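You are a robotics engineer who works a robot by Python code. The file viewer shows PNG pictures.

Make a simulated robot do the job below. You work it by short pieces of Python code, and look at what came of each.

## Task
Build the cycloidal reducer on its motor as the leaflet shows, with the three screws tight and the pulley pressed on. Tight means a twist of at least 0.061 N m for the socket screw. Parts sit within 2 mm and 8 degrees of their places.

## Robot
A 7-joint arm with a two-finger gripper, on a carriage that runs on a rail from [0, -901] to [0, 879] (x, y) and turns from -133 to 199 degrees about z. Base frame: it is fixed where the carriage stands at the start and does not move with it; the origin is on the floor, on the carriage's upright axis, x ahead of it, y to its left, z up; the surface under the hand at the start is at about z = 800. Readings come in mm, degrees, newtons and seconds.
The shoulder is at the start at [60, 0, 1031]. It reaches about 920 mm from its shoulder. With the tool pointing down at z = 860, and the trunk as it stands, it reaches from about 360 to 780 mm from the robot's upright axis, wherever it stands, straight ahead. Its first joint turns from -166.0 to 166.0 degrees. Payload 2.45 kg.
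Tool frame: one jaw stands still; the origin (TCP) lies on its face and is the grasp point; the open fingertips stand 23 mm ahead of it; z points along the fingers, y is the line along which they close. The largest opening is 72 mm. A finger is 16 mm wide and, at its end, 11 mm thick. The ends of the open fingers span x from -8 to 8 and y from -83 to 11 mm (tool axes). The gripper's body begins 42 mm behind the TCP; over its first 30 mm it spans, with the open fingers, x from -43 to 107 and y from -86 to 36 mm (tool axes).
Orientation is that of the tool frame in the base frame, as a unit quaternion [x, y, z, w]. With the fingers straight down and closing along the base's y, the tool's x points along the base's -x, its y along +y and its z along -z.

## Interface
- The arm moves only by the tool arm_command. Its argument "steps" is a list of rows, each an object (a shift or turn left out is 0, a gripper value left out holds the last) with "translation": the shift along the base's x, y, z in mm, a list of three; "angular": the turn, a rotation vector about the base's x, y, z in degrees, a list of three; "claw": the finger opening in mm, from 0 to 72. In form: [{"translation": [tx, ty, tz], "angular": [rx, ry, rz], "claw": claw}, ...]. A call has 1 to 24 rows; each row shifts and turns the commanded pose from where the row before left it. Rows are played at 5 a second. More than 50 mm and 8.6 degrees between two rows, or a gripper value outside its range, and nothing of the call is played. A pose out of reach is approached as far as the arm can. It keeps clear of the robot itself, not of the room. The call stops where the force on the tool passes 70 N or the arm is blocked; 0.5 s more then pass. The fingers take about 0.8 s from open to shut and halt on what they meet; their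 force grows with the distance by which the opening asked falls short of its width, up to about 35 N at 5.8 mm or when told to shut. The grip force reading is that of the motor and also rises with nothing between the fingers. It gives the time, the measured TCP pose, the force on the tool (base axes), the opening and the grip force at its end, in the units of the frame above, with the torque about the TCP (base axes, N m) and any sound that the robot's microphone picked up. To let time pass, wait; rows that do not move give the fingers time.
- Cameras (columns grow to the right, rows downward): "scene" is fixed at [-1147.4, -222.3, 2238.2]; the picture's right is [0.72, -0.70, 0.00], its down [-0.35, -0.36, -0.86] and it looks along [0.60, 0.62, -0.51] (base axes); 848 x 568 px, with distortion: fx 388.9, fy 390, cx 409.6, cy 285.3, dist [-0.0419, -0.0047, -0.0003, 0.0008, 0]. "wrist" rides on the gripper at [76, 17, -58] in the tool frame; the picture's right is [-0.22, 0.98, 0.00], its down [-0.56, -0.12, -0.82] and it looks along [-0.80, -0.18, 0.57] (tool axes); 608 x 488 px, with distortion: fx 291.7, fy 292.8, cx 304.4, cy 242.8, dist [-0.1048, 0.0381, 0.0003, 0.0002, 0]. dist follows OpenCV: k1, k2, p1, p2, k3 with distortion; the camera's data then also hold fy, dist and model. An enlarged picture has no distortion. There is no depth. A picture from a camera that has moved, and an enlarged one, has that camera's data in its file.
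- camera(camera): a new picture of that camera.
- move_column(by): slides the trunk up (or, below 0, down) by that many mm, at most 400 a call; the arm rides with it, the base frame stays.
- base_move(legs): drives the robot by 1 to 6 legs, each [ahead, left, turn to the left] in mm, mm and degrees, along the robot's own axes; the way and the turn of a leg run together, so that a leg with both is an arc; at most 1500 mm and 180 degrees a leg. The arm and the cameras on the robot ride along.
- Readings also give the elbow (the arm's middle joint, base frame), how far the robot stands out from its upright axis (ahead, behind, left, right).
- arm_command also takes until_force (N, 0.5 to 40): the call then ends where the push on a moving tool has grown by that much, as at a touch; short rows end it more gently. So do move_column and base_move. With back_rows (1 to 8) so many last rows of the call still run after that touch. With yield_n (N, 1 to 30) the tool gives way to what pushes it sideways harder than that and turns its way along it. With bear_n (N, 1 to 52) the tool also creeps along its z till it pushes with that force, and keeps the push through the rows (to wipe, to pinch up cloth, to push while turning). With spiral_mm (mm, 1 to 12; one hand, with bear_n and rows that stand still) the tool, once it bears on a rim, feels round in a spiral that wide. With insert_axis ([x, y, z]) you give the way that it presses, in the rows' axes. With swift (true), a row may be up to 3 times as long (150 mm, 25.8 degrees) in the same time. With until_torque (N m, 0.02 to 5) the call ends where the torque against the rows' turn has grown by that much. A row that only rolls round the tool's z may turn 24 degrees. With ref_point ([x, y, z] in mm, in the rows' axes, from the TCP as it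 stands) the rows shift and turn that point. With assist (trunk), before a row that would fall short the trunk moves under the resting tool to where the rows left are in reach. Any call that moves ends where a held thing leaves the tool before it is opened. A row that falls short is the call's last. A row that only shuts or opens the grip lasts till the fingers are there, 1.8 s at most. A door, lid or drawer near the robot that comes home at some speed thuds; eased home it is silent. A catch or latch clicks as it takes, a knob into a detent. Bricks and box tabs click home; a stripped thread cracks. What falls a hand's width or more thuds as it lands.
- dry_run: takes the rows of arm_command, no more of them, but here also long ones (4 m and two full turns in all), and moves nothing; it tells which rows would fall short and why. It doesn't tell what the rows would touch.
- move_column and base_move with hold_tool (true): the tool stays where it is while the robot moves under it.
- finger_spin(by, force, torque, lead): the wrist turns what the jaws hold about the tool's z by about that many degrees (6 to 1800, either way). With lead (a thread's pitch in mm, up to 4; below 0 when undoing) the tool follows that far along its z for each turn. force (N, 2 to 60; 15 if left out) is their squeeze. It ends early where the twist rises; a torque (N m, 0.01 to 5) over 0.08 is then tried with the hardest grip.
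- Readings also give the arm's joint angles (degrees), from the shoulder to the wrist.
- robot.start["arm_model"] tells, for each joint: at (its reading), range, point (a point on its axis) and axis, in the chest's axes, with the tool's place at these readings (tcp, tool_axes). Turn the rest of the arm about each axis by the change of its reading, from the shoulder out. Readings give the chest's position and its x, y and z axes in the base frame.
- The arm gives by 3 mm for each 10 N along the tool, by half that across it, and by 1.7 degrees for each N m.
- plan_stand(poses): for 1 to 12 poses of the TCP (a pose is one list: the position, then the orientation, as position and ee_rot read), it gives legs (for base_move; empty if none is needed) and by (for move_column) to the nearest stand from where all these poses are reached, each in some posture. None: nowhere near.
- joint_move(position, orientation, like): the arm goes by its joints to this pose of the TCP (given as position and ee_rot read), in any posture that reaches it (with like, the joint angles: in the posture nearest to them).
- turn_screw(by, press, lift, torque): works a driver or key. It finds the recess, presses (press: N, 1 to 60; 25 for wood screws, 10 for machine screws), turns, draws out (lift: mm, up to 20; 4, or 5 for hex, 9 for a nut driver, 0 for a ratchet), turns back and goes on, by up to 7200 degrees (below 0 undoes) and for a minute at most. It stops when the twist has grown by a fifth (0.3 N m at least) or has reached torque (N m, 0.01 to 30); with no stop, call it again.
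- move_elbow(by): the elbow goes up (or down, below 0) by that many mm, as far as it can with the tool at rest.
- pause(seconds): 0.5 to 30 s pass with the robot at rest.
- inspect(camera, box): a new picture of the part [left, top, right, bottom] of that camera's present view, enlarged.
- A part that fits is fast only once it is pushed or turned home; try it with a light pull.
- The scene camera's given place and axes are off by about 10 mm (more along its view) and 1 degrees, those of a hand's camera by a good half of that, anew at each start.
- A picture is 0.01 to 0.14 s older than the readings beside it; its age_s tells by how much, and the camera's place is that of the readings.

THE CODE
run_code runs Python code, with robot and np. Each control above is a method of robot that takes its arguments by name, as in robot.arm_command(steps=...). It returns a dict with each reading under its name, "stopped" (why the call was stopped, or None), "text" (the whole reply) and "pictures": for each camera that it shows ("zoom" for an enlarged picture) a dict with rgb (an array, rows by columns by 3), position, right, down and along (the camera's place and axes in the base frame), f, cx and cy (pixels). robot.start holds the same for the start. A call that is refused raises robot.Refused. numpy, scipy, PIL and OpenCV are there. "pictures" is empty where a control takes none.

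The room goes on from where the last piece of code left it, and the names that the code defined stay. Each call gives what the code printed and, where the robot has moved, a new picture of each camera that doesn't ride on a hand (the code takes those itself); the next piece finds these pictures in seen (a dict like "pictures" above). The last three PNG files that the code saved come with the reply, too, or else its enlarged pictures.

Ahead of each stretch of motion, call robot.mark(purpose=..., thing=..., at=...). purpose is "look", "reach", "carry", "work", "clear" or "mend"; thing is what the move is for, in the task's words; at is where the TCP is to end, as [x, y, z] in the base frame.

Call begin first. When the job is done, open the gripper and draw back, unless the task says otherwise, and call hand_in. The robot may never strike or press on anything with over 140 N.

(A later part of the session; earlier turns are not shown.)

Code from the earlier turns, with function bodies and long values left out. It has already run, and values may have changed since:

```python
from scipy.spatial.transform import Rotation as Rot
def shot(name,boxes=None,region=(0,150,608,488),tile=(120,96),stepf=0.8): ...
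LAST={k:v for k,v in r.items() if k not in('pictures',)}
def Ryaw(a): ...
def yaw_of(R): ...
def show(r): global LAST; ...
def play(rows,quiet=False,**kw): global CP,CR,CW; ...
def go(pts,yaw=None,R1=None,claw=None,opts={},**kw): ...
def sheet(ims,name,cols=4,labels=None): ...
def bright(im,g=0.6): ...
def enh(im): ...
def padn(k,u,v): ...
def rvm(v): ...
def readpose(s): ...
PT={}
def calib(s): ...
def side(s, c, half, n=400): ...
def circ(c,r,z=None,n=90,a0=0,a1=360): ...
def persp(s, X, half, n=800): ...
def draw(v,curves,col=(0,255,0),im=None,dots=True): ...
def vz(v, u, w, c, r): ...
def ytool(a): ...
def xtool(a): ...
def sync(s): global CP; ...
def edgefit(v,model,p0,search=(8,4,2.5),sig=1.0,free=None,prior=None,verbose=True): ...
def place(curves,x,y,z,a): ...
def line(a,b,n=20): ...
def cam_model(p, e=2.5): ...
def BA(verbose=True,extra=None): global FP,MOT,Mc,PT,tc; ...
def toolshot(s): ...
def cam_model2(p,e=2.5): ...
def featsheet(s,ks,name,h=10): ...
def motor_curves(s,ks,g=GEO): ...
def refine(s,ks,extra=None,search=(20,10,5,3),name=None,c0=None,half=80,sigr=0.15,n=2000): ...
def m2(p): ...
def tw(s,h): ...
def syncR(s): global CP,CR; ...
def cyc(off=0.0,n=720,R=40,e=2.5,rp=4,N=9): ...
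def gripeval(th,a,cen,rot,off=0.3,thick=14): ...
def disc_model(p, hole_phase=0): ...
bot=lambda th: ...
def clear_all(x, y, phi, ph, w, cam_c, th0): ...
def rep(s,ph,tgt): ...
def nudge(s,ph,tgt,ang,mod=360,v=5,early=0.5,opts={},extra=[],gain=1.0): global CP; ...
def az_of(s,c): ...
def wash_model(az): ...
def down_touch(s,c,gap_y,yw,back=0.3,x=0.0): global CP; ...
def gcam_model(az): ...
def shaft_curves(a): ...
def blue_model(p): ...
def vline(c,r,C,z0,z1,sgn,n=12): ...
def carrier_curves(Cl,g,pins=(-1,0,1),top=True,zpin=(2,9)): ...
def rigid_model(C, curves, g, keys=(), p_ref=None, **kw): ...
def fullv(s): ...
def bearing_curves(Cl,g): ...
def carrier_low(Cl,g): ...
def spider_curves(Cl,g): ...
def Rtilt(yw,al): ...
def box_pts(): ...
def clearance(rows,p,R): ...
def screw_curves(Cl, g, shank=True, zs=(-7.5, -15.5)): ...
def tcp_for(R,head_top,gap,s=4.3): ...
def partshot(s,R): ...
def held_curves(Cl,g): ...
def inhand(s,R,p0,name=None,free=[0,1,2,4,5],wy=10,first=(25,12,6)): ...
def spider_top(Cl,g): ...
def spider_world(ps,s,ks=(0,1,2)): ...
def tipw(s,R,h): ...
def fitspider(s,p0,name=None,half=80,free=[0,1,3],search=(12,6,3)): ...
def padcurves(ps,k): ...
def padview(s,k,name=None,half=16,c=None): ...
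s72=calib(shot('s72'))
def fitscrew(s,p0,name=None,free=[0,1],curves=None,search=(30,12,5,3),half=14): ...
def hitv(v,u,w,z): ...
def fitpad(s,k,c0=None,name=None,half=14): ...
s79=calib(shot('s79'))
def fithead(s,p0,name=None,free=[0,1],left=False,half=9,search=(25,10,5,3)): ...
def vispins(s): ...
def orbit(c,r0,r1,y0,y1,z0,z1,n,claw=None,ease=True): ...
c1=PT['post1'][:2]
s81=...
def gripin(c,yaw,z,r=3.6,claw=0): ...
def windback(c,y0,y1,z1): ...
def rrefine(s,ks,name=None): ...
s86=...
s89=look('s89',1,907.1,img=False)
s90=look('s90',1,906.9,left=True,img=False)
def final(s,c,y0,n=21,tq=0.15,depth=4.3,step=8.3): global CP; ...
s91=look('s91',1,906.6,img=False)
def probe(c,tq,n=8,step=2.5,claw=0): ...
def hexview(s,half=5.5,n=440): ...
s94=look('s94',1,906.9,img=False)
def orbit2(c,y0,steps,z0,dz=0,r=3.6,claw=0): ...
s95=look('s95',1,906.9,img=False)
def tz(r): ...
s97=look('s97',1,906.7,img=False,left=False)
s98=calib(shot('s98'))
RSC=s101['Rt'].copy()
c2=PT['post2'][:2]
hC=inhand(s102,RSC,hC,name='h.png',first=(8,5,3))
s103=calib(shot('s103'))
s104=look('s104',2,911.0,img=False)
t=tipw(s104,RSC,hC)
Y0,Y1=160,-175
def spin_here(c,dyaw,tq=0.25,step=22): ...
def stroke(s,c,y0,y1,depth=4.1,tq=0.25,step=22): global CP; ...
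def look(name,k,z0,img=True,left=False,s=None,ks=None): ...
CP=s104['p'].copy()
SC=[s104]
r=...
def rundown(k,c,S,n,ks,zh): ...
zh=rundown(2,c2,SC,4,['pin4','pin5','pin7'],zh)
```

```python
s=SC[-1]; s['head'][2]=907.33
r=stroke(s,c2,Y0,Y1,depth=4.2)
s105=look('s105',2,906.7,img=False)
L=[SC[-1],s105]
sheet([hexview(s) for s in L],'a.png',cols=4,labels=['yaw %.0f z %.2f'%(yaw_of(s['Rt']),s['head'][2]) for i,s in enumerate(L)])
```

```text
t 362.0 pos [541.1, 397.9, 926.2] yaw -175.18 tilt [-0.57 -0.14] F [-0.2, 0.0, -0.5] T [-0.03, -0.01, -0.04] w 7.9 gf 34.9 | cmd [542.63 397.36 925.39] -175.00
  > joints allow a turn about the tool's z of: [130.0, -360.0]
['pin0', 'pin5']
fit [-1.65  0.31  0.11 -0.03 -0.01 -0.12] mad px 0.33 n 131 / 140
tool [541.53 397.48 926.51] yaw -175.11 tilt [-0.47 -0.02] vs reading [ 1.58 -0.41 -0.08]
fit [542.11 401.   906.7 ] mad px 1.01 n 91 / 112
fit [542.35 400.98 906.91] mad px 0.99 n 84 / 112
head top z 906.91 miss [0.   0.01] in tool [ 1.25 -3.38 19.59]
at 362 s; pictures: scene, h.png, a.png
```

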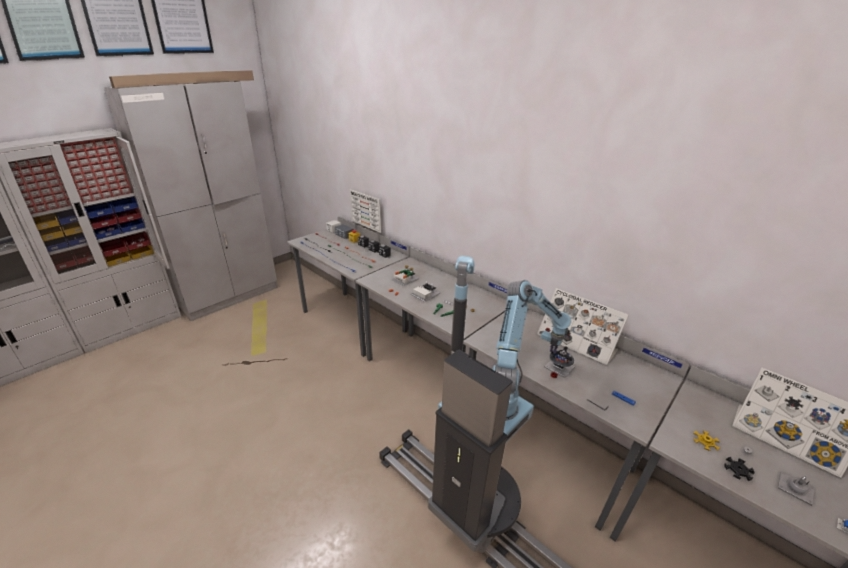

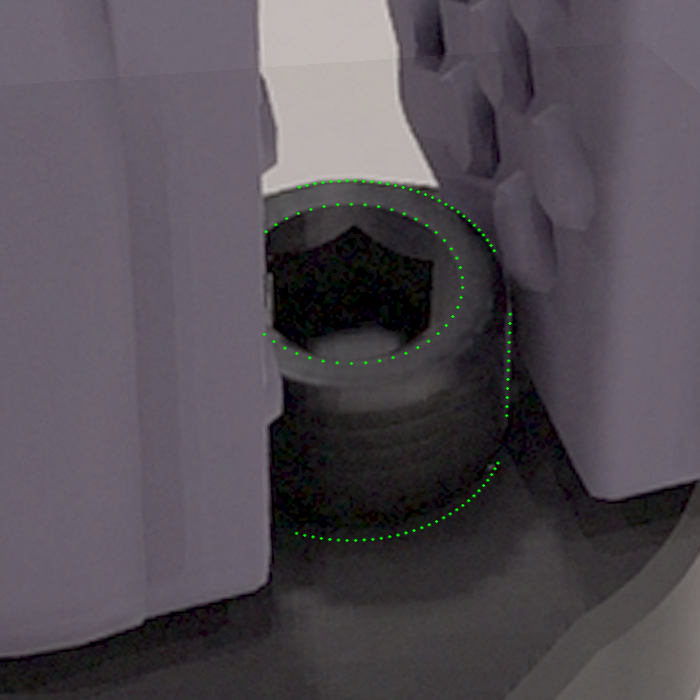

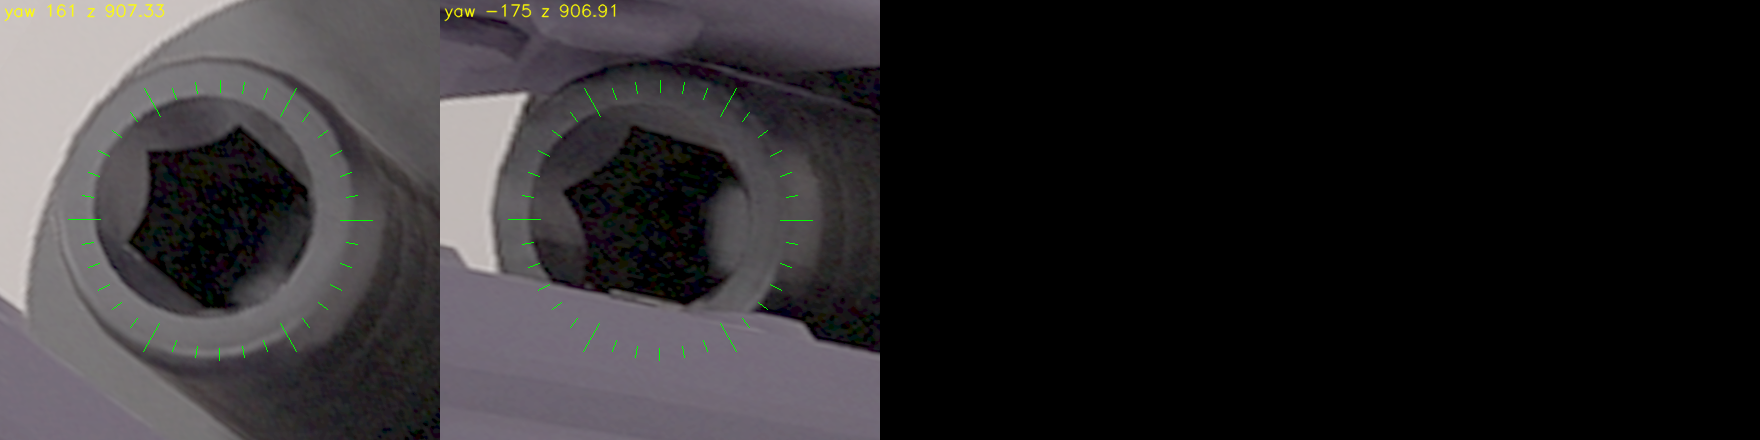

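```python
r=robot.finger_spin(by=120,force=35,torque=0.1)
show(r); print([l for l in r['text'].split('\n')[-4:]])
CP=np.array(r['position'])
s106=look('s106',2,906.8,img=False)
L=[s105,s106]
sheet([hexview(s) for s in L],'a.png',cols=4,labels=['yaw %.0f z %.2f'%(yaw_of(s['Rt']),s['head'][2]) for i,s in enumerate(L)])
print(r['joint angles'])
```

```text
t 372.2 pos [542.1, 397.1, 926.8] yaw 157.41 tilt [-0.74 -0.2 ] F [-0.1, -2.0, 0.5] T [-0.05, 0.02, -0.01] w 14.2 gf 0.1 | cmd [542.63 397.36 925.39] -175.00
STOPPED: the twist at the wrist rose to the torque asked for
  > mean force: [-0.47, -0.83, -0.01]
  > fingers rolled: 21.0
  > strokes: 2
  > stopped: the twist at the wrist rose to the torque asked for
['chest axes: [[1.0, -0.0069, 0.0], [0.0069, 1.0, 0.0001], [0.0, -0.0001, 1.0]]', 'fingers rolled: 21.0', 'strokes: 2', 'stopped: the twist at the wrist rose to the torque asked for']
['pin4', 'pin5', 'pin7']
fit [-0.37  1.91 -0.89 -0.03 -0.07 -0.09] mad px 0.40 n 188 / 210
tool [541.77 397.64 927.2 ] yaw 157.54 tilt [-0.82 -0.12] vs reading [ 0.36 -0.69  0.96]
fit [542.11 401.06 906.8 ] mad px 0.95 n 84 / 112
fit [542.29 400.89 907.03] mad px 1.13 n 85 / 112
head top z 907.03 miss [-0.02 -0.03] in tool [-0.51 -3.42 20.15]
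[-36.8, 47.2, -54.6, 109.1, 32.7, 60.8, 142.8]
at 372 s; pictures: scene, h.png, a.png
```

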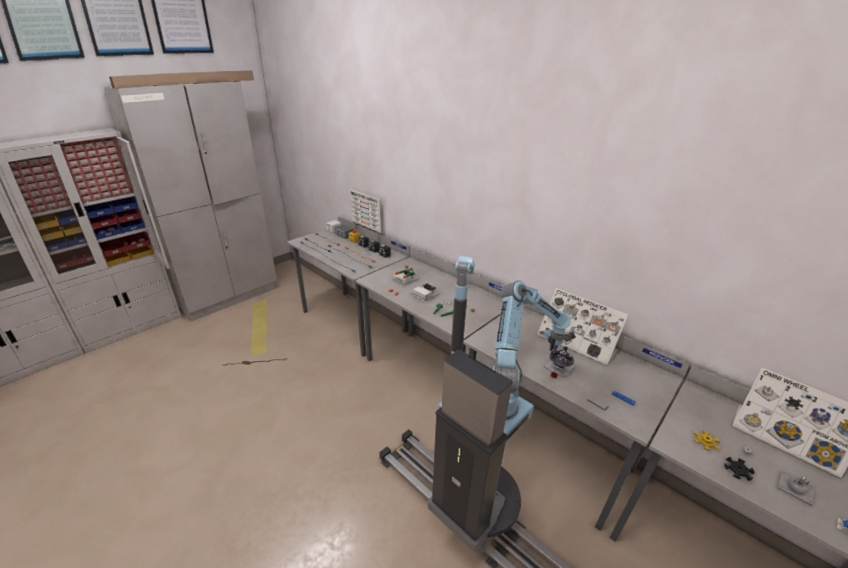

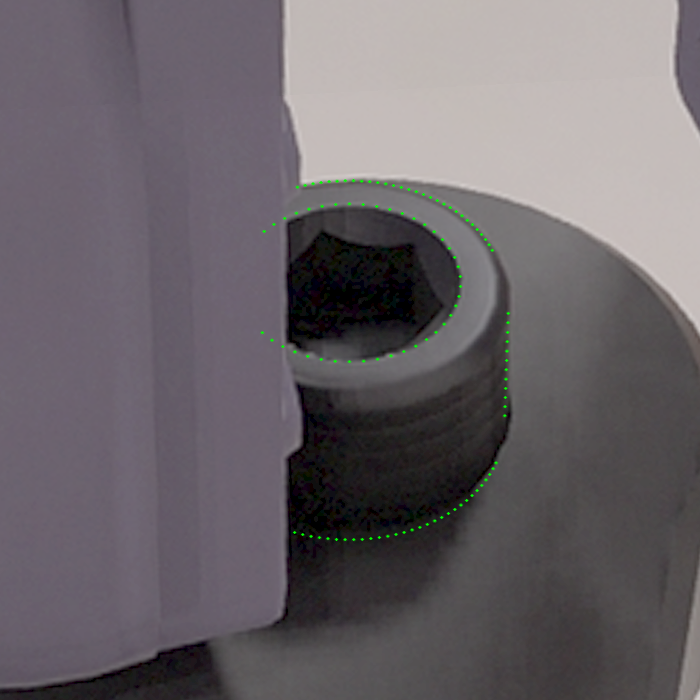

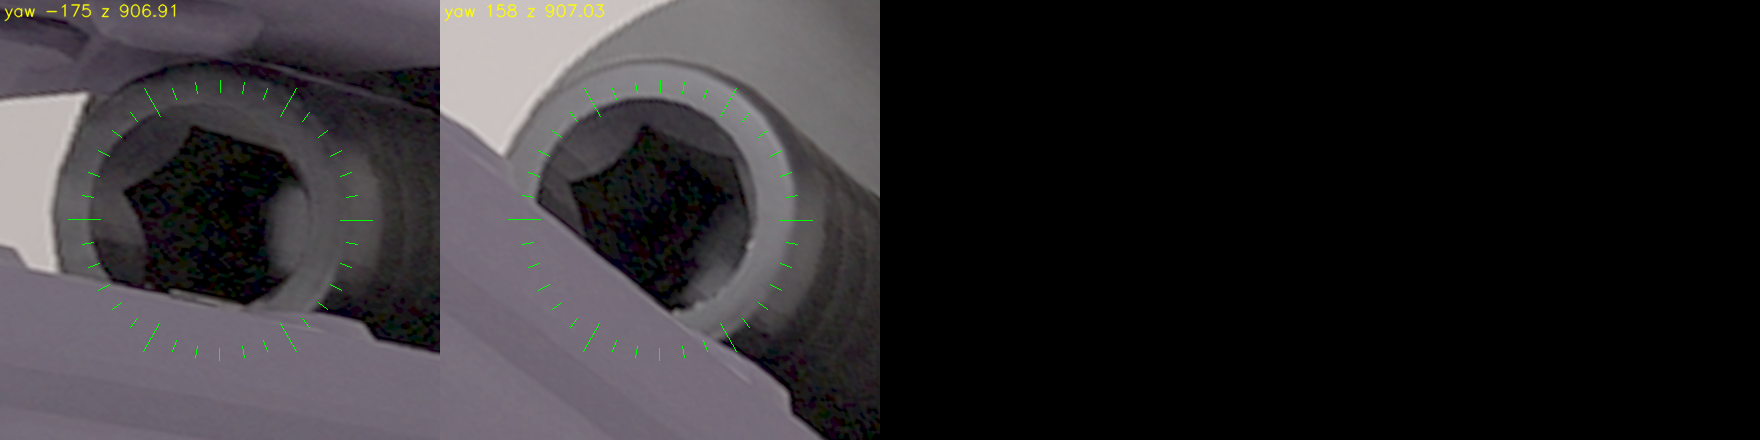

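```python
def fittop(s,c,z0):
    v=persp(s,np.array([*c,z0-2.5]),9,700); v['rgb']=bright(v['rgb'],0.5)
    a=np.degrees(np.arctan2(v['position'][1]-c[1],v['position'][0]-c[0]))
    m=lambda p:[circ(p[:2],3.9,p[2]-0.2,n=30,a0=a+110,a1=a+200),circ(p[:2],2.83,p[2],n=40,a0=a-40,a1=a+220)]
    p=edgefit(v,m,np.array([*c,z0]),search=(15,6,3),free=[0,1],verbose=False)
    Cc=np.array(v['position']); d=p[:3]-Cc; t=((c-Cc[:2])@d[:2])/(d[:2]@d[:2]); X=Cc+t*d
    v=persp(s,X-np.array([0,0,3.5]),6,500); v['rgb']=bright(v['rgb'],0.35)
    im=draw(v,[circ(X[:2],2.83,X[2],n=30)]+[circ(X[:2],4.06,X[2]-h,n=5,a0=a-10,a1=a+30) for h in (4.5,5.0,5.5)])
    return X[2],np.asarray(im)
ims=[];lab=[]
for nm,s,c,z in [('B s86',s86,c1,907.5),('B s90',s90,c1,906.8),('B s97',s97,c1,906.8),('B s98',s98,c1,906.8),('C pre',SC[-1],c2,907.33),('C s105',s105,c2,906.9),('C s106',s106,c2,907.0)]:
    zz,im=fittop(s,c,z); ims.append(im); lab.append('%s %.2f'%(nm,zz))
sheet(ims,'a.png',cols=4,labels=lab)
sheet([hexview(s) for s in SC+[s105,s106]],'b.png',cols=4,labels=['%.2f'%s['head'][2] for s in SC+[s105,s106]])
```

```text
at 372 s; pictures: a.png, b.png
```

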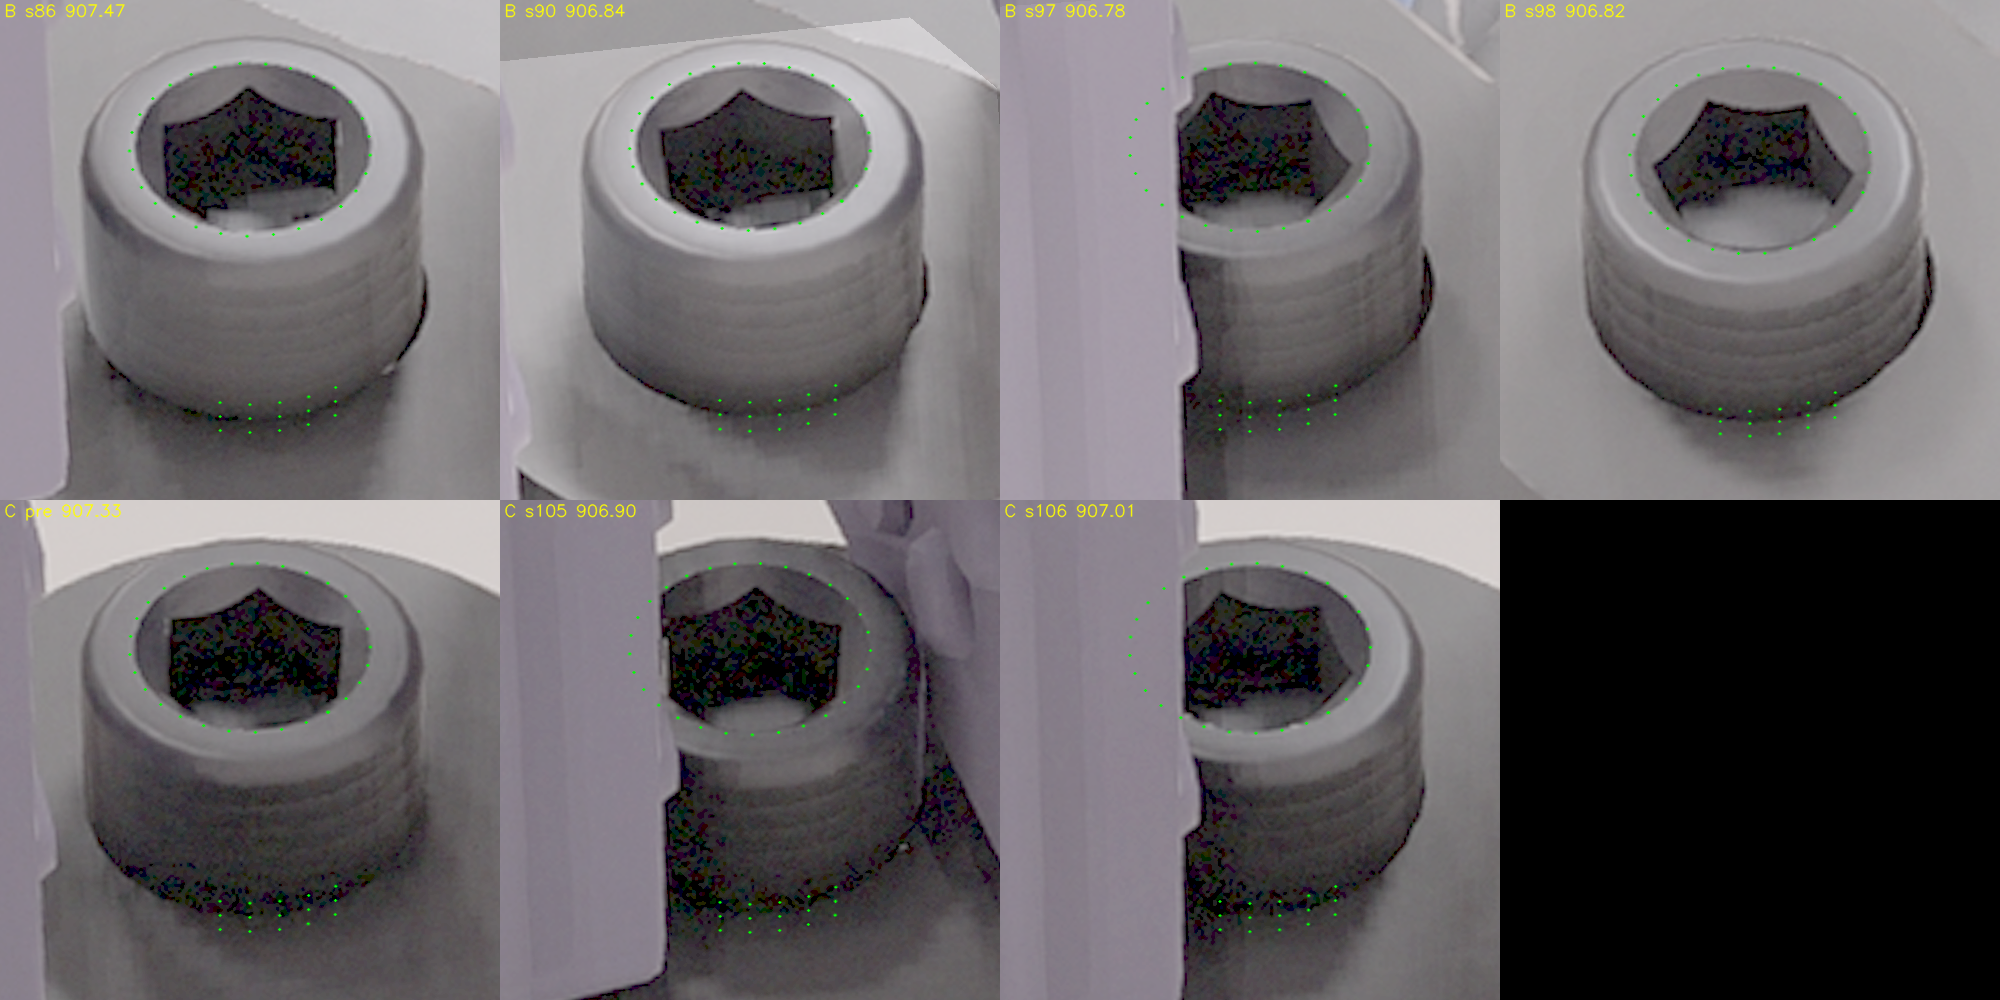

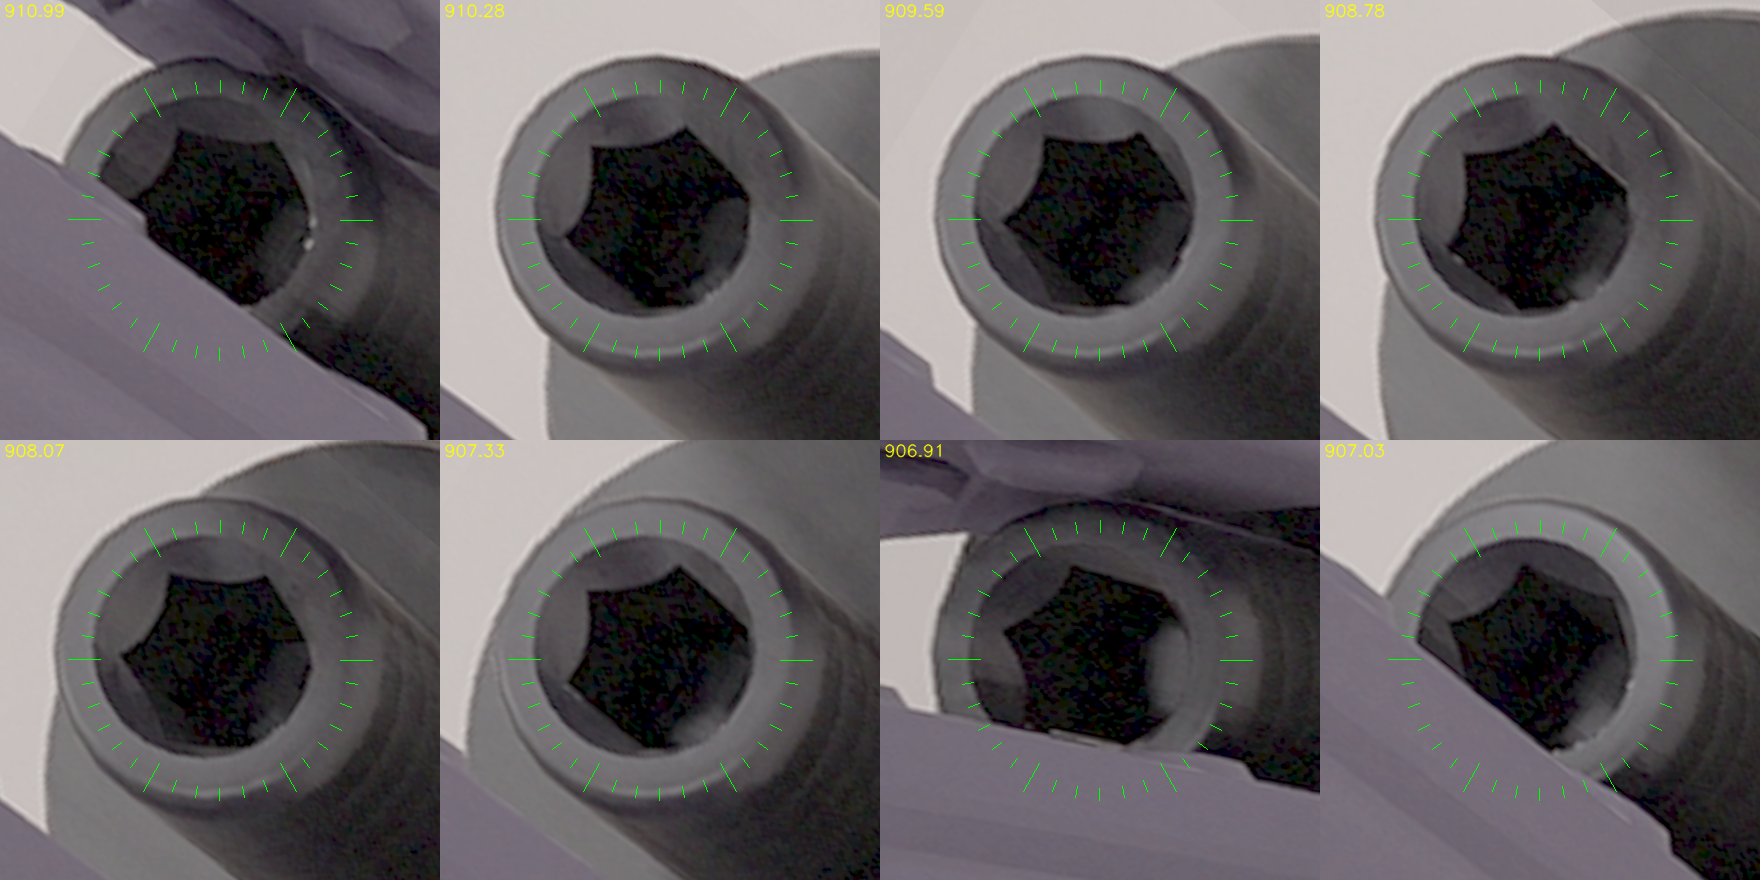

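```python
import cv2
def hexang(s,c,z):
    v=persp(s,np.array([*c,z-1]),9,900)
    img=np.asarray(bright(v['rgb'],0.45)).astype(np.float32).mean(2)
    img=cv2.GaussianBlur(img,(0,0),1.5)
    az=np.arctan2(c[1]-v['position'][1],c[0]-v['position'][0])
    def samp(P):
        P=P-np.array(v['position']); d=P@np.array(v['along'])
        u=v['cx']+v['f']*(P@np.array(v['right']))/d; w=v['cy']+v['f']*(P@np.array(v['down']))/d
        return cv2.remap(img,u[None].astype(np.float32),w[None].astype(np.float32),cv2.INTER_LINEAR)[0]
    best=[]
    th=az+np.radians(np.linspace(-85,25,120))
    for a in np.arange(0,60,0.5):
        ph=(np.degrees(th)-a)%60-30
        rr=2.03/np.cos(np.radians(ph))
        sc=-1e9
        for dz in np.arange(-0.3,0.31,0.05):
            zz=z-(2.83-rr)*1.0+dz
            f=lambda e: samp(np.stack([c[0]+(rr+e)*np.cos(th),c[1]+(rr+e)*np.sin(th),zz+e],1))
            sc=max(sc,np.mean(np.clip(f(0.05)-f(-0.05),0,30)))
        best.append(sc)
    best=np.array(best); return np.arange(0,60,0.5)[best.argmax()], round(float(best.max()/np.median(best)),2)
for nm,s,c,z in [('B start',s79,c1,910.95),('B s81',s81,c1,910.37),('B s86',s86,c1,907.47),('B s89',s89,c1,906.89),('B s90',s90,c1,906.84),('B s91',s91,c1,906.95),('B s94',s94,c1,906.9),('B s95',s95,c1,906.71),('B s97',s97,c1,906.8),('B s98',s98,c1,906.82),('C start',s104,c2,910.99),('C pre',SC[-1],c2,907.33),('C s105',s105,c2,906.9),('C s106',s106,c2,907.01),('A',s72,PT['post0'][:2],911.03),('A',s98,PT['post0'][:2],911.03),('A',s81,PT['post0'][:2],911.03)]:
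    print(nm,hexang(s,c,z))
s79['head']=np.array([*c1,910.95])
sheet([hexview(s79),hexview(s81)],'a.png',cols=2)
```

```text
B start (np.float64(23.5), 2.6)
B s81 (np.float64(8.0), 2.78)
B s86 (np.float64(11.5), 2.67)
B s89 (np.float64(22.0), 2.19)
B s90 (np.float64(17.5), 2.48)
B s91 (np.float64(12.0), 2.89)
B s94 (np.float64(12.0), 2.5)
B s95 (np.float64(57.5), 1.88)
B s97 (np.float64(56.5), 2.56)
B s98 (np.float64(53.0), 2.23)
C start (np.float64(52.5), 2.66)
C pre (np.float64(14.0), 2.45)
C s105 (np.float64(42.5), 2.49)
C s106 (np.float64(38.0), 2.63)
A (np.float64(26.5), 2.1)
A (np.float64(29.5), 2.11)
A (np.float64(26.5), 2.46)
at 372 s; pictures: a.png
```

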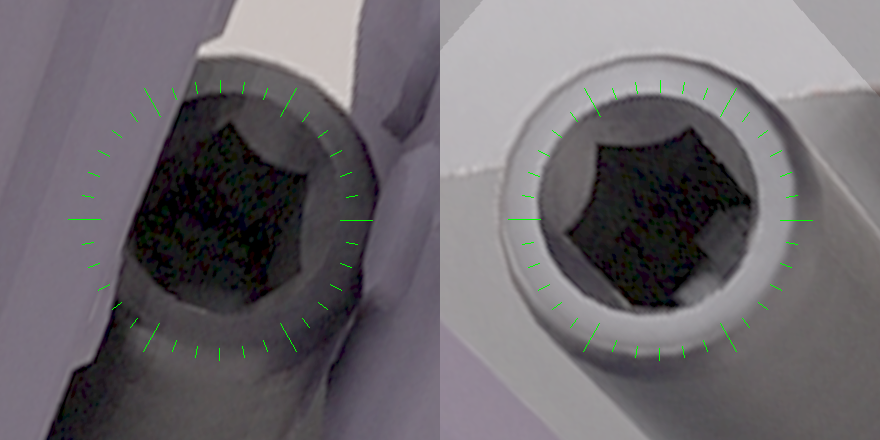

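```python
CP=s106['p'].copy(); CR=Ryaw(157.4)
r=windback(c2,-202.6,-90,906.95+23-4.0)
s107=look('s107',2,906.95,img=False,left=True)
print(hexang(s107,c2,s107['head'][2]))
```

```text
t 374.3 pos [550.2, 401.6, 926.2] yaw -89.51 tilt [ 0.25 -0.73] F [-0.3, 0.5, 1.2] T [-0.01, 0.0, 0.0] w 16.3 gf 0.0 | cmd [549.92 400.95 925.95] -90.00
  > joints allow a turn about the tool's z of: [210.0, -290.0]
['pin3', 'pin4']
fit [-0.28  0.37 -0.02  0.15  0.01  0.12] mad px 0.31 n 128 / 140
tool [549.33 400.74 925.99] yaw -89.66 tilt [ 0.27 -0.8 ] vs reading [ 0.35 -0.21 -0.1 ]
fit [542.23 400.78 906.95] mad px 1.30 n 86 / 124
fit [542.29 400.95 907.12] mad px 0.98 n 88 / 124
head top z 907.12 miss [-0.04  0.01] in tool [ 0.51 -7.1  18.82]
(np.float64(37.0), 2.51)
at 374 s; pictures: scene, h.png
```

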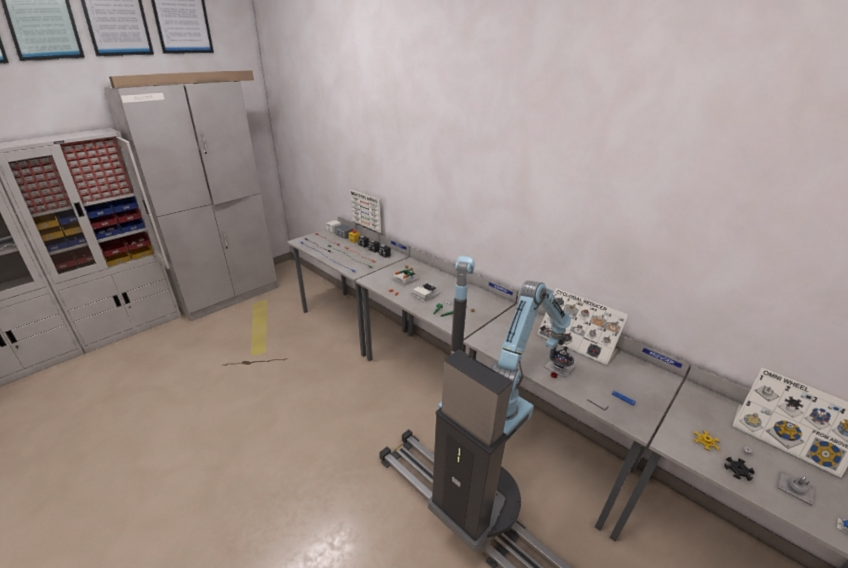

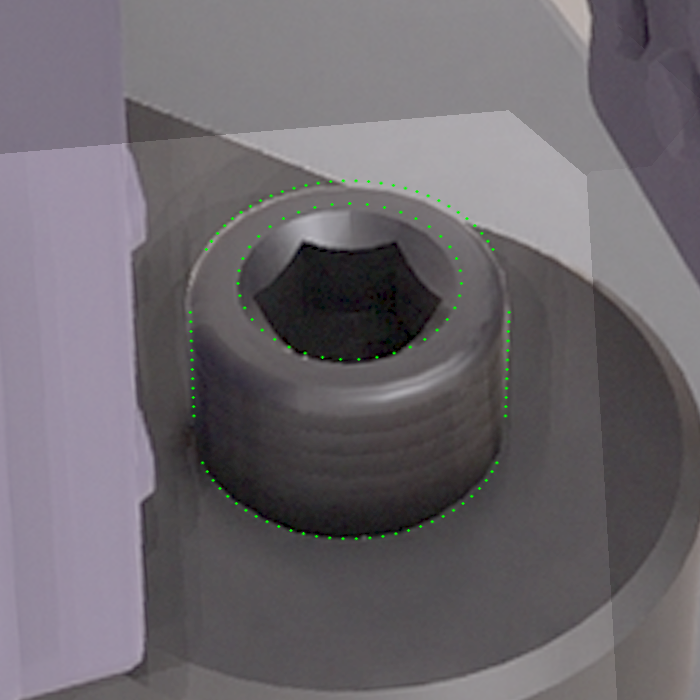

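```python
def twist(s,c,y0,zh,depth=4.4,steps=[12,22,22,22,12]):
    global CP
    CP=s['p'].copy(); z0=zh+23-depth; g=gripin(c,y0,z0)
    rows=[dict(translation=g[0]['translation'],claw=11),dict(claw=0)]+orbit2(c,y0,steps,z0,-0.4)
    return play(rows,swift=True,until_torque=0.3)
r=twist(s107,c2,-90,906.95)
s108=look('s108',2,906.9,img=False)
print(hexang(s108,c2,s108['head'][2]))
```

```text
t 376.4 pos [544.4, 396.8, 924.9] yaw -179.88 tilt [-0.92 -0.46] F [0.1, 1.7, 3.6] T [0.09, 0.02, 0.07] w 8.0 gf 34.5 | cmd [542.32 397.35 925.15] -180.00
  > joints allow a turn about the tool's z of: [130.0, -360.0]
['pin4', 'pin5']
fit [-0.48 -0.06 -0.43 -0.01 -0.66 -0.22] mad px 0.39 n 127 / 140
tool [543.85 397.64 925.55] yaw -179.72 tilt [-1.51 -0.41] vs reading [ 0.75 -0.08  0.82]
fit [542.27 401.02 906.9 ] mad px 1.11 n 88 / 112
fit [542.35 401.   906.96] mad px 0.93 n 87 / 112
head top z 906.96 miss [0.01 0.05] in tool [-1.02 -3.45 18.6 ]
(np.float64(32.0), 2.54)
at 376 s; pictures: scene, h.png
```

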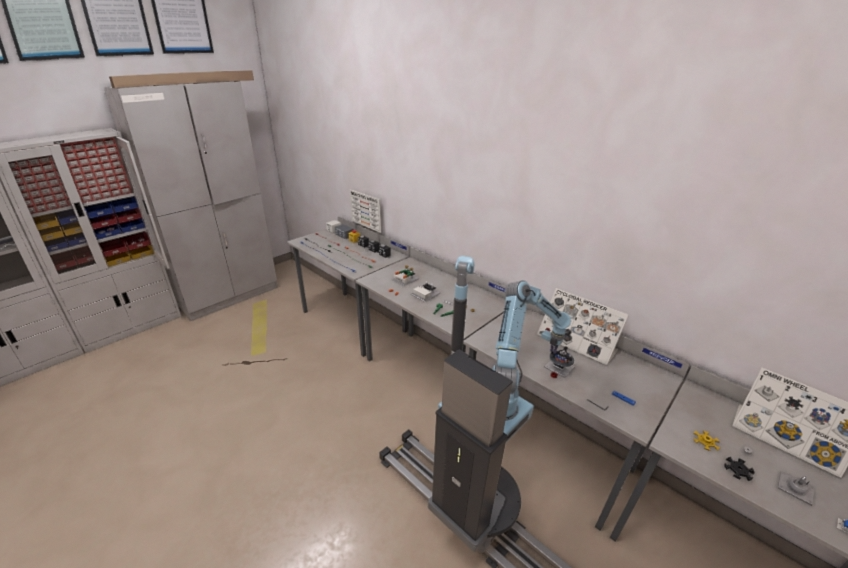

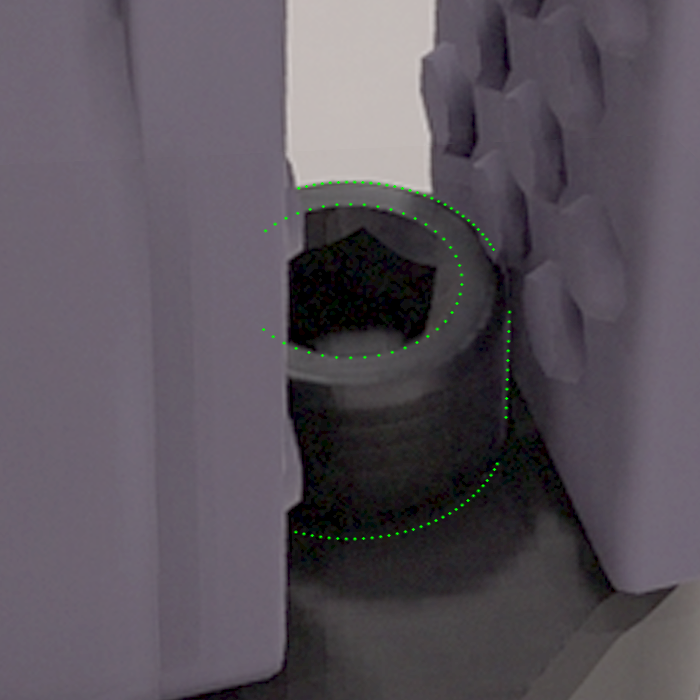

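```python
c0=PT['post0'][:2]
Y0,Y1=170,-210
CP=s108['p'].copy(); CR=Ryaw(-180)
tA=np.array([*c0,911.03+23-3.6])+7.6*ytool(Y0)
robot.mark(purpose='clear',thing='screw',at=[542,393,948])
d=3.5*ytool(-180)
pre=[dict(claw=16,translation=[float(d[0])*0.5,float(d[1])*0.5,0]),dict(claw=16,translation=[float(d[0])*0.5,float(d[1])*0.5,4]),dict(claw=16,translation=[0,0,10],angular=[0,0,8])]
r=play(pre)
robot.mark(purpose='reach',thing='screw',at=[float(x) for x in tA])
n=16; p0=CP.copy(); y0=-172
def pt(t):
    e=np.clip(t/0.8,0,1); e=e*e*(3-2*e)
    y=y0+(Y0-y0)*t
    cen=(p0[:2]-7.6*ytool(y0)[:2])*(1-e)+c0*e
    z=p0[2]+7*np.sin(np.pi*min(t/0.8,1))**0.7+(tA[2]+11-p0[2])*e if t<0.8 else tA[2]+11
    return np.array([*cen,z])+7.6*ytool(y)
ts=np.linspace(0,1,n+1)
rows=[dict(translation=[float(x) for x in pt(b)-pt(a)],angular=[0,0,(Y0-y0)/n],claw=16) for a,b in zip(ts[:-1],ts[1:])]
print(np.array([pt(t) for t in ts]).round(0)); print(clearance(rows,CP,CR))
print(robot.dry_run(steps=rows)['text'])
```

```text
t 377.4 pos [545.0, 394.1, 938.7] yaw -172.09 tilt [-0.89 -0.41] F [0.5, 0.0, -0.2] T [0.0, -0.03, -0.03] w 15.9 gf 0.1 | cmd [543.85 394.14 939.55] -172.00
  > joints allow a turn about the tool's z of: [140.0, -360.0]
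[[544. 394. 940.]
 [547. 393. 942.]
 [550. 391. 944.]
 [552. 386. 945.]
 [554. 380. 946.]
 [555. 373. 947.]
 [555. 364. 947.]
 [555. 355. 948.]
 [554. 345. 947.]
 [553. 334. 947.]
 [552. 324. 946.]
 [551. 316. 945.]
 [551. 309. 944.]
 [552. 305. 941.]
 [553. 303. 941.]
 [555. 301. 941.]
 [558. 300. 941.]]
[8.2, 9.8, 5.4, 3.1, 3.9, 4.4, 4.6, 4.5, 7.2, 12.3, 11.2, 9.6, 7.4, 7.4, 7.4, 7.4]
every row is in reach
at 377 s; pictures: scene
```

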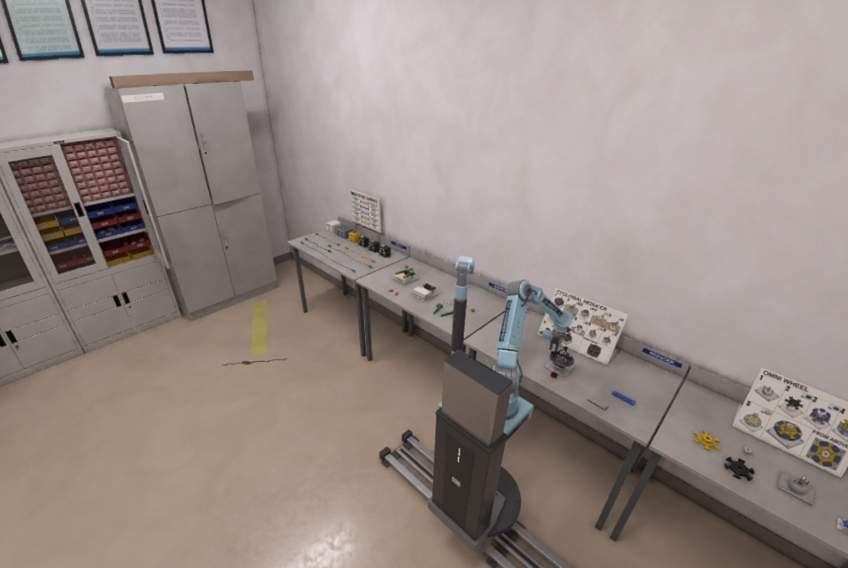

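```python
R_=Rot.from_quat(LAST['ee_rot']).as_matrix(); print(np.degrees(R_[:2,2]))
tx,ty=np.degrees(R_[:2,2])*0.8
rows[0]['angular']=[float(-ty),float(tx),rows[0]['angular'][2]]
rows+= [dict(translation=[0,0,-4],claw=16),dict(translation=[0,0,-4.5],claw=16),dict(translation=[0,0,-2],claw=16)]
r=play(rows,swift=True,until_force=10)
CR=Ryaw(Y0)
SA=[look('sa0',0,911.03,img=True,left=True)]
print(hexang(SA[0],c0,SA[0]['head'][2]))
print(robot.dry_run(steps=orbit(c0,3.6,3.6,Y0,Y1,930,929,18))['text'])
```

```text
[-0.89 -0.41]
t 382.8 pos [557.1, 299.5, 930.2] yaw 170.13 tilt [-0.15 -0.45] F [-0.7, -0.3, 0.8] T [0.0, 0.03, 0.0] w 15.9 gf 0.1 | cmd [557.54 299.65 930.93] 170.00
  > joints allow a turn about the tool's z of: [360.0, -10.0]
['pin0', 'pin1', 'pin2']
fit [-0.67  0.4  -0.47  0.2   0.05 -0.1 ] mad px 0.26 n 196 / 210
tool [556.9  299.23 931.18] yaw 170.26 tilt [-0.08 -0.64] vs reading [ 0.73 -0.28  0.66]
fit [558.9  307.08 911.03] mad px 0.79 n 99 / 124
fit [558.84 307.12 910.97] mad px 0.70 n 101 / 124
head top z 910.97 miss [-0.02 -0.03] in tool [ 0.59 -8.35 20.12]
(np.float64(26.5), 2.38)
every row is in reach
at 383 s; pictures: scene, r.png, h.png
```

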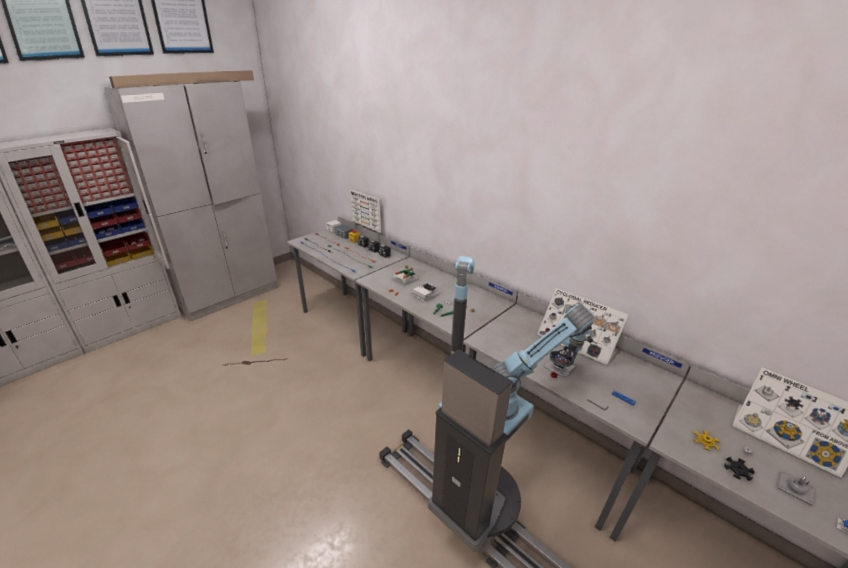

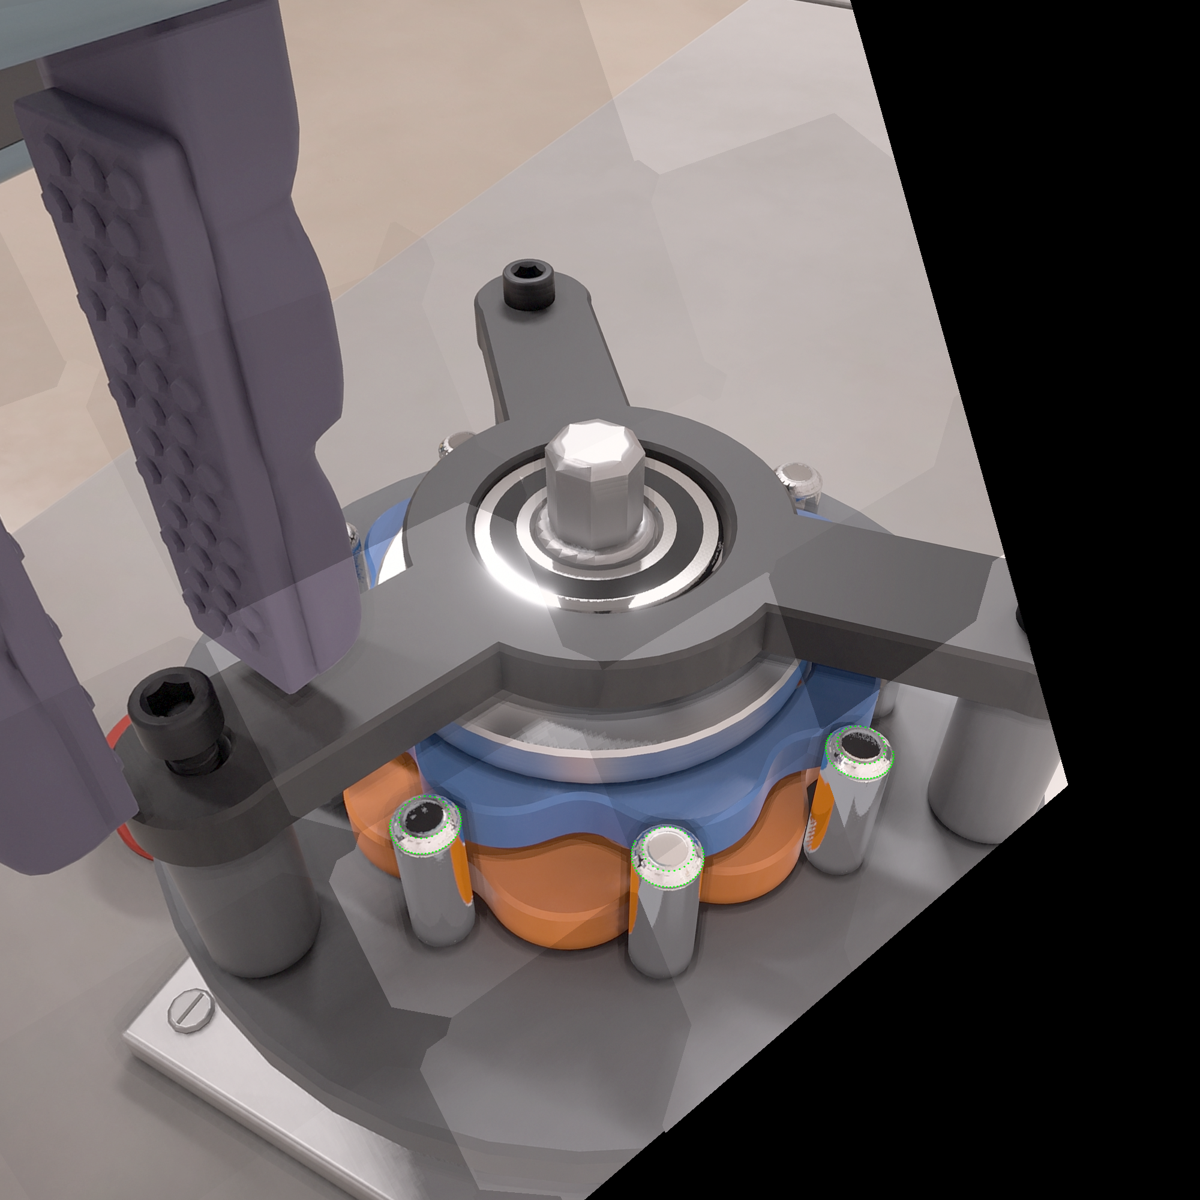

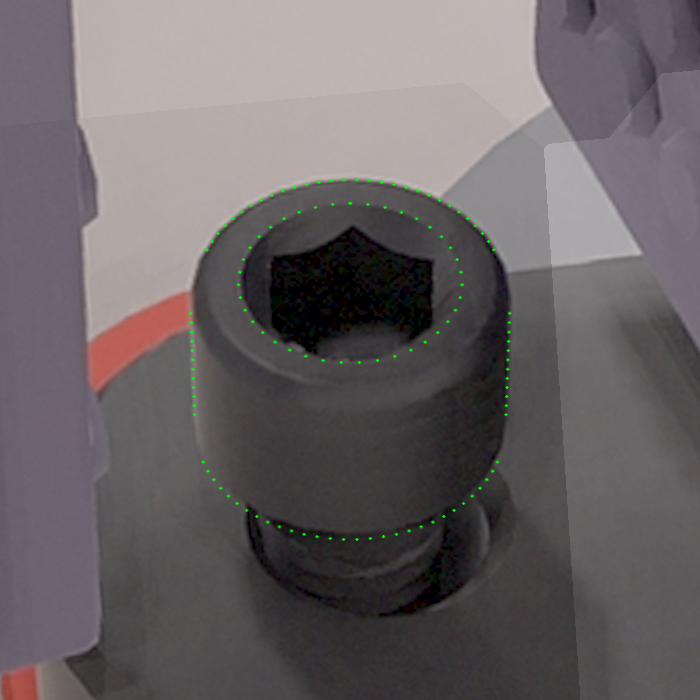

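```python
robot.mark(purpose='work',thing='screw',at=[560.8,304.1,925.5])
Y1=-212; ksA=['pin0','pin1','pin2']
r=stroke(SA[0],c0,170,Y1); zh=910.97-0.8*382/360
Y0=165
if not r['stopped'] and r['width']>6:
    r=windback(c0,Y1,Y0,zh+23-3.6)
    SA.append(look('x',0,zh,img=False,left=True,ks=ksA))
    if not r['stopped']: zh=rundown(0,c0,SA,3,ksA,zh)
print(zh,[(round(s['head'][2],2),hexang(s,c0,s['head'][2])[0]) for s in SA])
```

```text
t 387.9 pos [558.5, 304.5, 930.1] yaw 148.31 tilt [-0.2 -0.3] F [2.4, 0.4, 1.8] T [-0.01, -0.04, -0.01] w 7.3 gf 35.2 | cmd [556.95 304.08 929.02] 148.00
  > joints allow a turn about the tool's z of: [100.0, -360.0]
t 392.4 pos [556.6, 302.3, 929.3] yaw 165.18 tilt [-0.13 -0.1 ] F [0.6, 0.2, -0.8] T [-0.04, -0.03, 0.01] w 16.0 gf 0.1 | cmd [556.89 299.8  929.52] 165.00
  > joints allow a turn about the tool's z of: [360.0, -20.0]
['pin0', 'pin1', 'pin2']
fit [-0.49  1.09  0.03  0.19  0.07 -0.1 ] mad px 0.27 n 191 / 210
tool [556.01 301.29 929.53] yaw 165.28 tilt [-0.05 -0.26] vs reading [ 0.54 -0.98  0.13]
fit [558.79 307.17 910.12] mad px 0.92 n 98 / 124
fit [558.85 307.13 910.19] mad px 0.90 n 98 / 124
head top z 910.19 miss [-0.   -0.01] in tool [ 1.26 -6.47 19.31]
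t 397.1 pos [558.0, 305.7, 929.5] yaw 148.20 tilt [-0.35 -0.38] F [-4.1, 2.0, -3.5] T [0.06, 0.07, 0.01] w 7.4 gf 34.9 | cmd [556.95 304.08 928.25] 148.00
  > joints allow a turn about the tool's z of: [100.0, -360.0]
t 401.6 pos [559.0, 300.4, 930.2] yaw 165.29 tilt [ 0.04 -0.58] F [0.7, -0.3, 0.6] T [0.01, 0.02, -0.01] w 16.0 gf 0.0 | cmd [556.89 299.8  928.75] 165.00
  > joints allow a turn about the tool's z of: [360.0, -20.0]
['pin0', 'pin1', 'pin2']
fit [-0.11  0.52 -0.15  0.03 -0.   -0.03] mad px 0.27 n 195 / 210
tool [558.02 299.9  930.36] yaw 165.23 tilt [ 0.05 -0.54] vs reading [ 0.14 -0.51  0.19]
fit [558.85 307.09 909.35] mad px 0.97 n 110 / 124
fit [558.83 307.09 909.34] mad px 1.03 n 108 / 124
head top z 909.34 miss [-0.02 -0.04] in tool [-1.1  -7.4  20.96]
t 406.1 pos [558.2, 305.3, 928.8] yaw 148.20 tilt [ 0. -0.] F [-0.6, 5.9, 3.3] T [0.14, 0.08, 0.0] w 7.3 gf 34.9 | cmd [556.95 304.08 927.4 ] 148.00
  > joints allow a turn about the tool's z of: [100.0, -360.0]
t 410.6 pos [556.6, 298.3, 927.9] yaw 165.18 tilt [ 0.18 -0.37] F [0.5, -0.2, -0.1] T [0.0, -0.01, 0.02] w 15.9 gf 0.0 | cmd [556.89 299.8  927.9 ] 165.00
  > joints allow a turn about the tool's z of: [360.0, -20.0]
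['pin0', 'pin1', 'pin2']
fit [-0.79  1.23  0.09  0.06 -0.01 -0.01] mad px 0.26 n 190 / 210
tool [556.03 297.62 928.5 ] yaw 165.23 tilt [ 0.19 -0.4 ] vs reading [ 0.81 -1.19 -0.02]
fit [558.81 307.12 908.5 ] mad px 0.92 n 100 / 124
fit [558.83 307.1  908.53] mad px 0.80 n 95 / 124
head top z 908.53 miss [-0.03 -0.04] in tool [  0.21 -10.04  19.92]
t 415.3 pos [555.4, 305.9, 927.1] yaw 147.84 tilt [-0.27 -0.52] F [-3.1, -2.6, -0.2] T [-0.03, 0.08, 0.01] w 7.9 gf 34.6 | cmd [556.95 304.08 926.59] 148.00
  > joints allow a turn about the tool's z of: [100.0, -360.0]
t 419.8 pos [558.2, 300.4, 926.4] yaw 165.18 tilt [-0.06 -0.45] F [1.0, 0.4, -1.2] T [0.02, 0.02, 0.02] w 15.3 gf 0.1 | cmd [556.89 299.8  927.09] 165.00
  > joints allow a turn about the tool's z of: [360.0, -20.0]
['pin0', 'pin1', 'pin2']
fit [-0.84  0.53 -0.27  0.13 -0.01 -0.06] mad px 0.28 n 194 / 210
tool [557.75 300.72 926.69] yaw 165.29 tilt [-0.04 -0.56] vs reading [ 0.91 -0.47  0.41]
fit [558.8  307.14 907.69] mad px 1.07 n 103 / 124
fit [558.84 307.12 907.74] mad px 1.19 n 102 / 124
head top z 907.74 miss [-0.01 -0.02] in tool [-0.59 -6.67 18.89]
907.6885149390469 [(np.float64(910.97), np.float64(26.5)), (np.float64(910.19), np.float64(25.5)), (np.float64(909.34), np.float64(26.5)), (np.float64(908.53), np.float64(28.0)), (np.float64(907.74), np.float64(22.5))]
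at 420 s; pictures: scene, h.png
```

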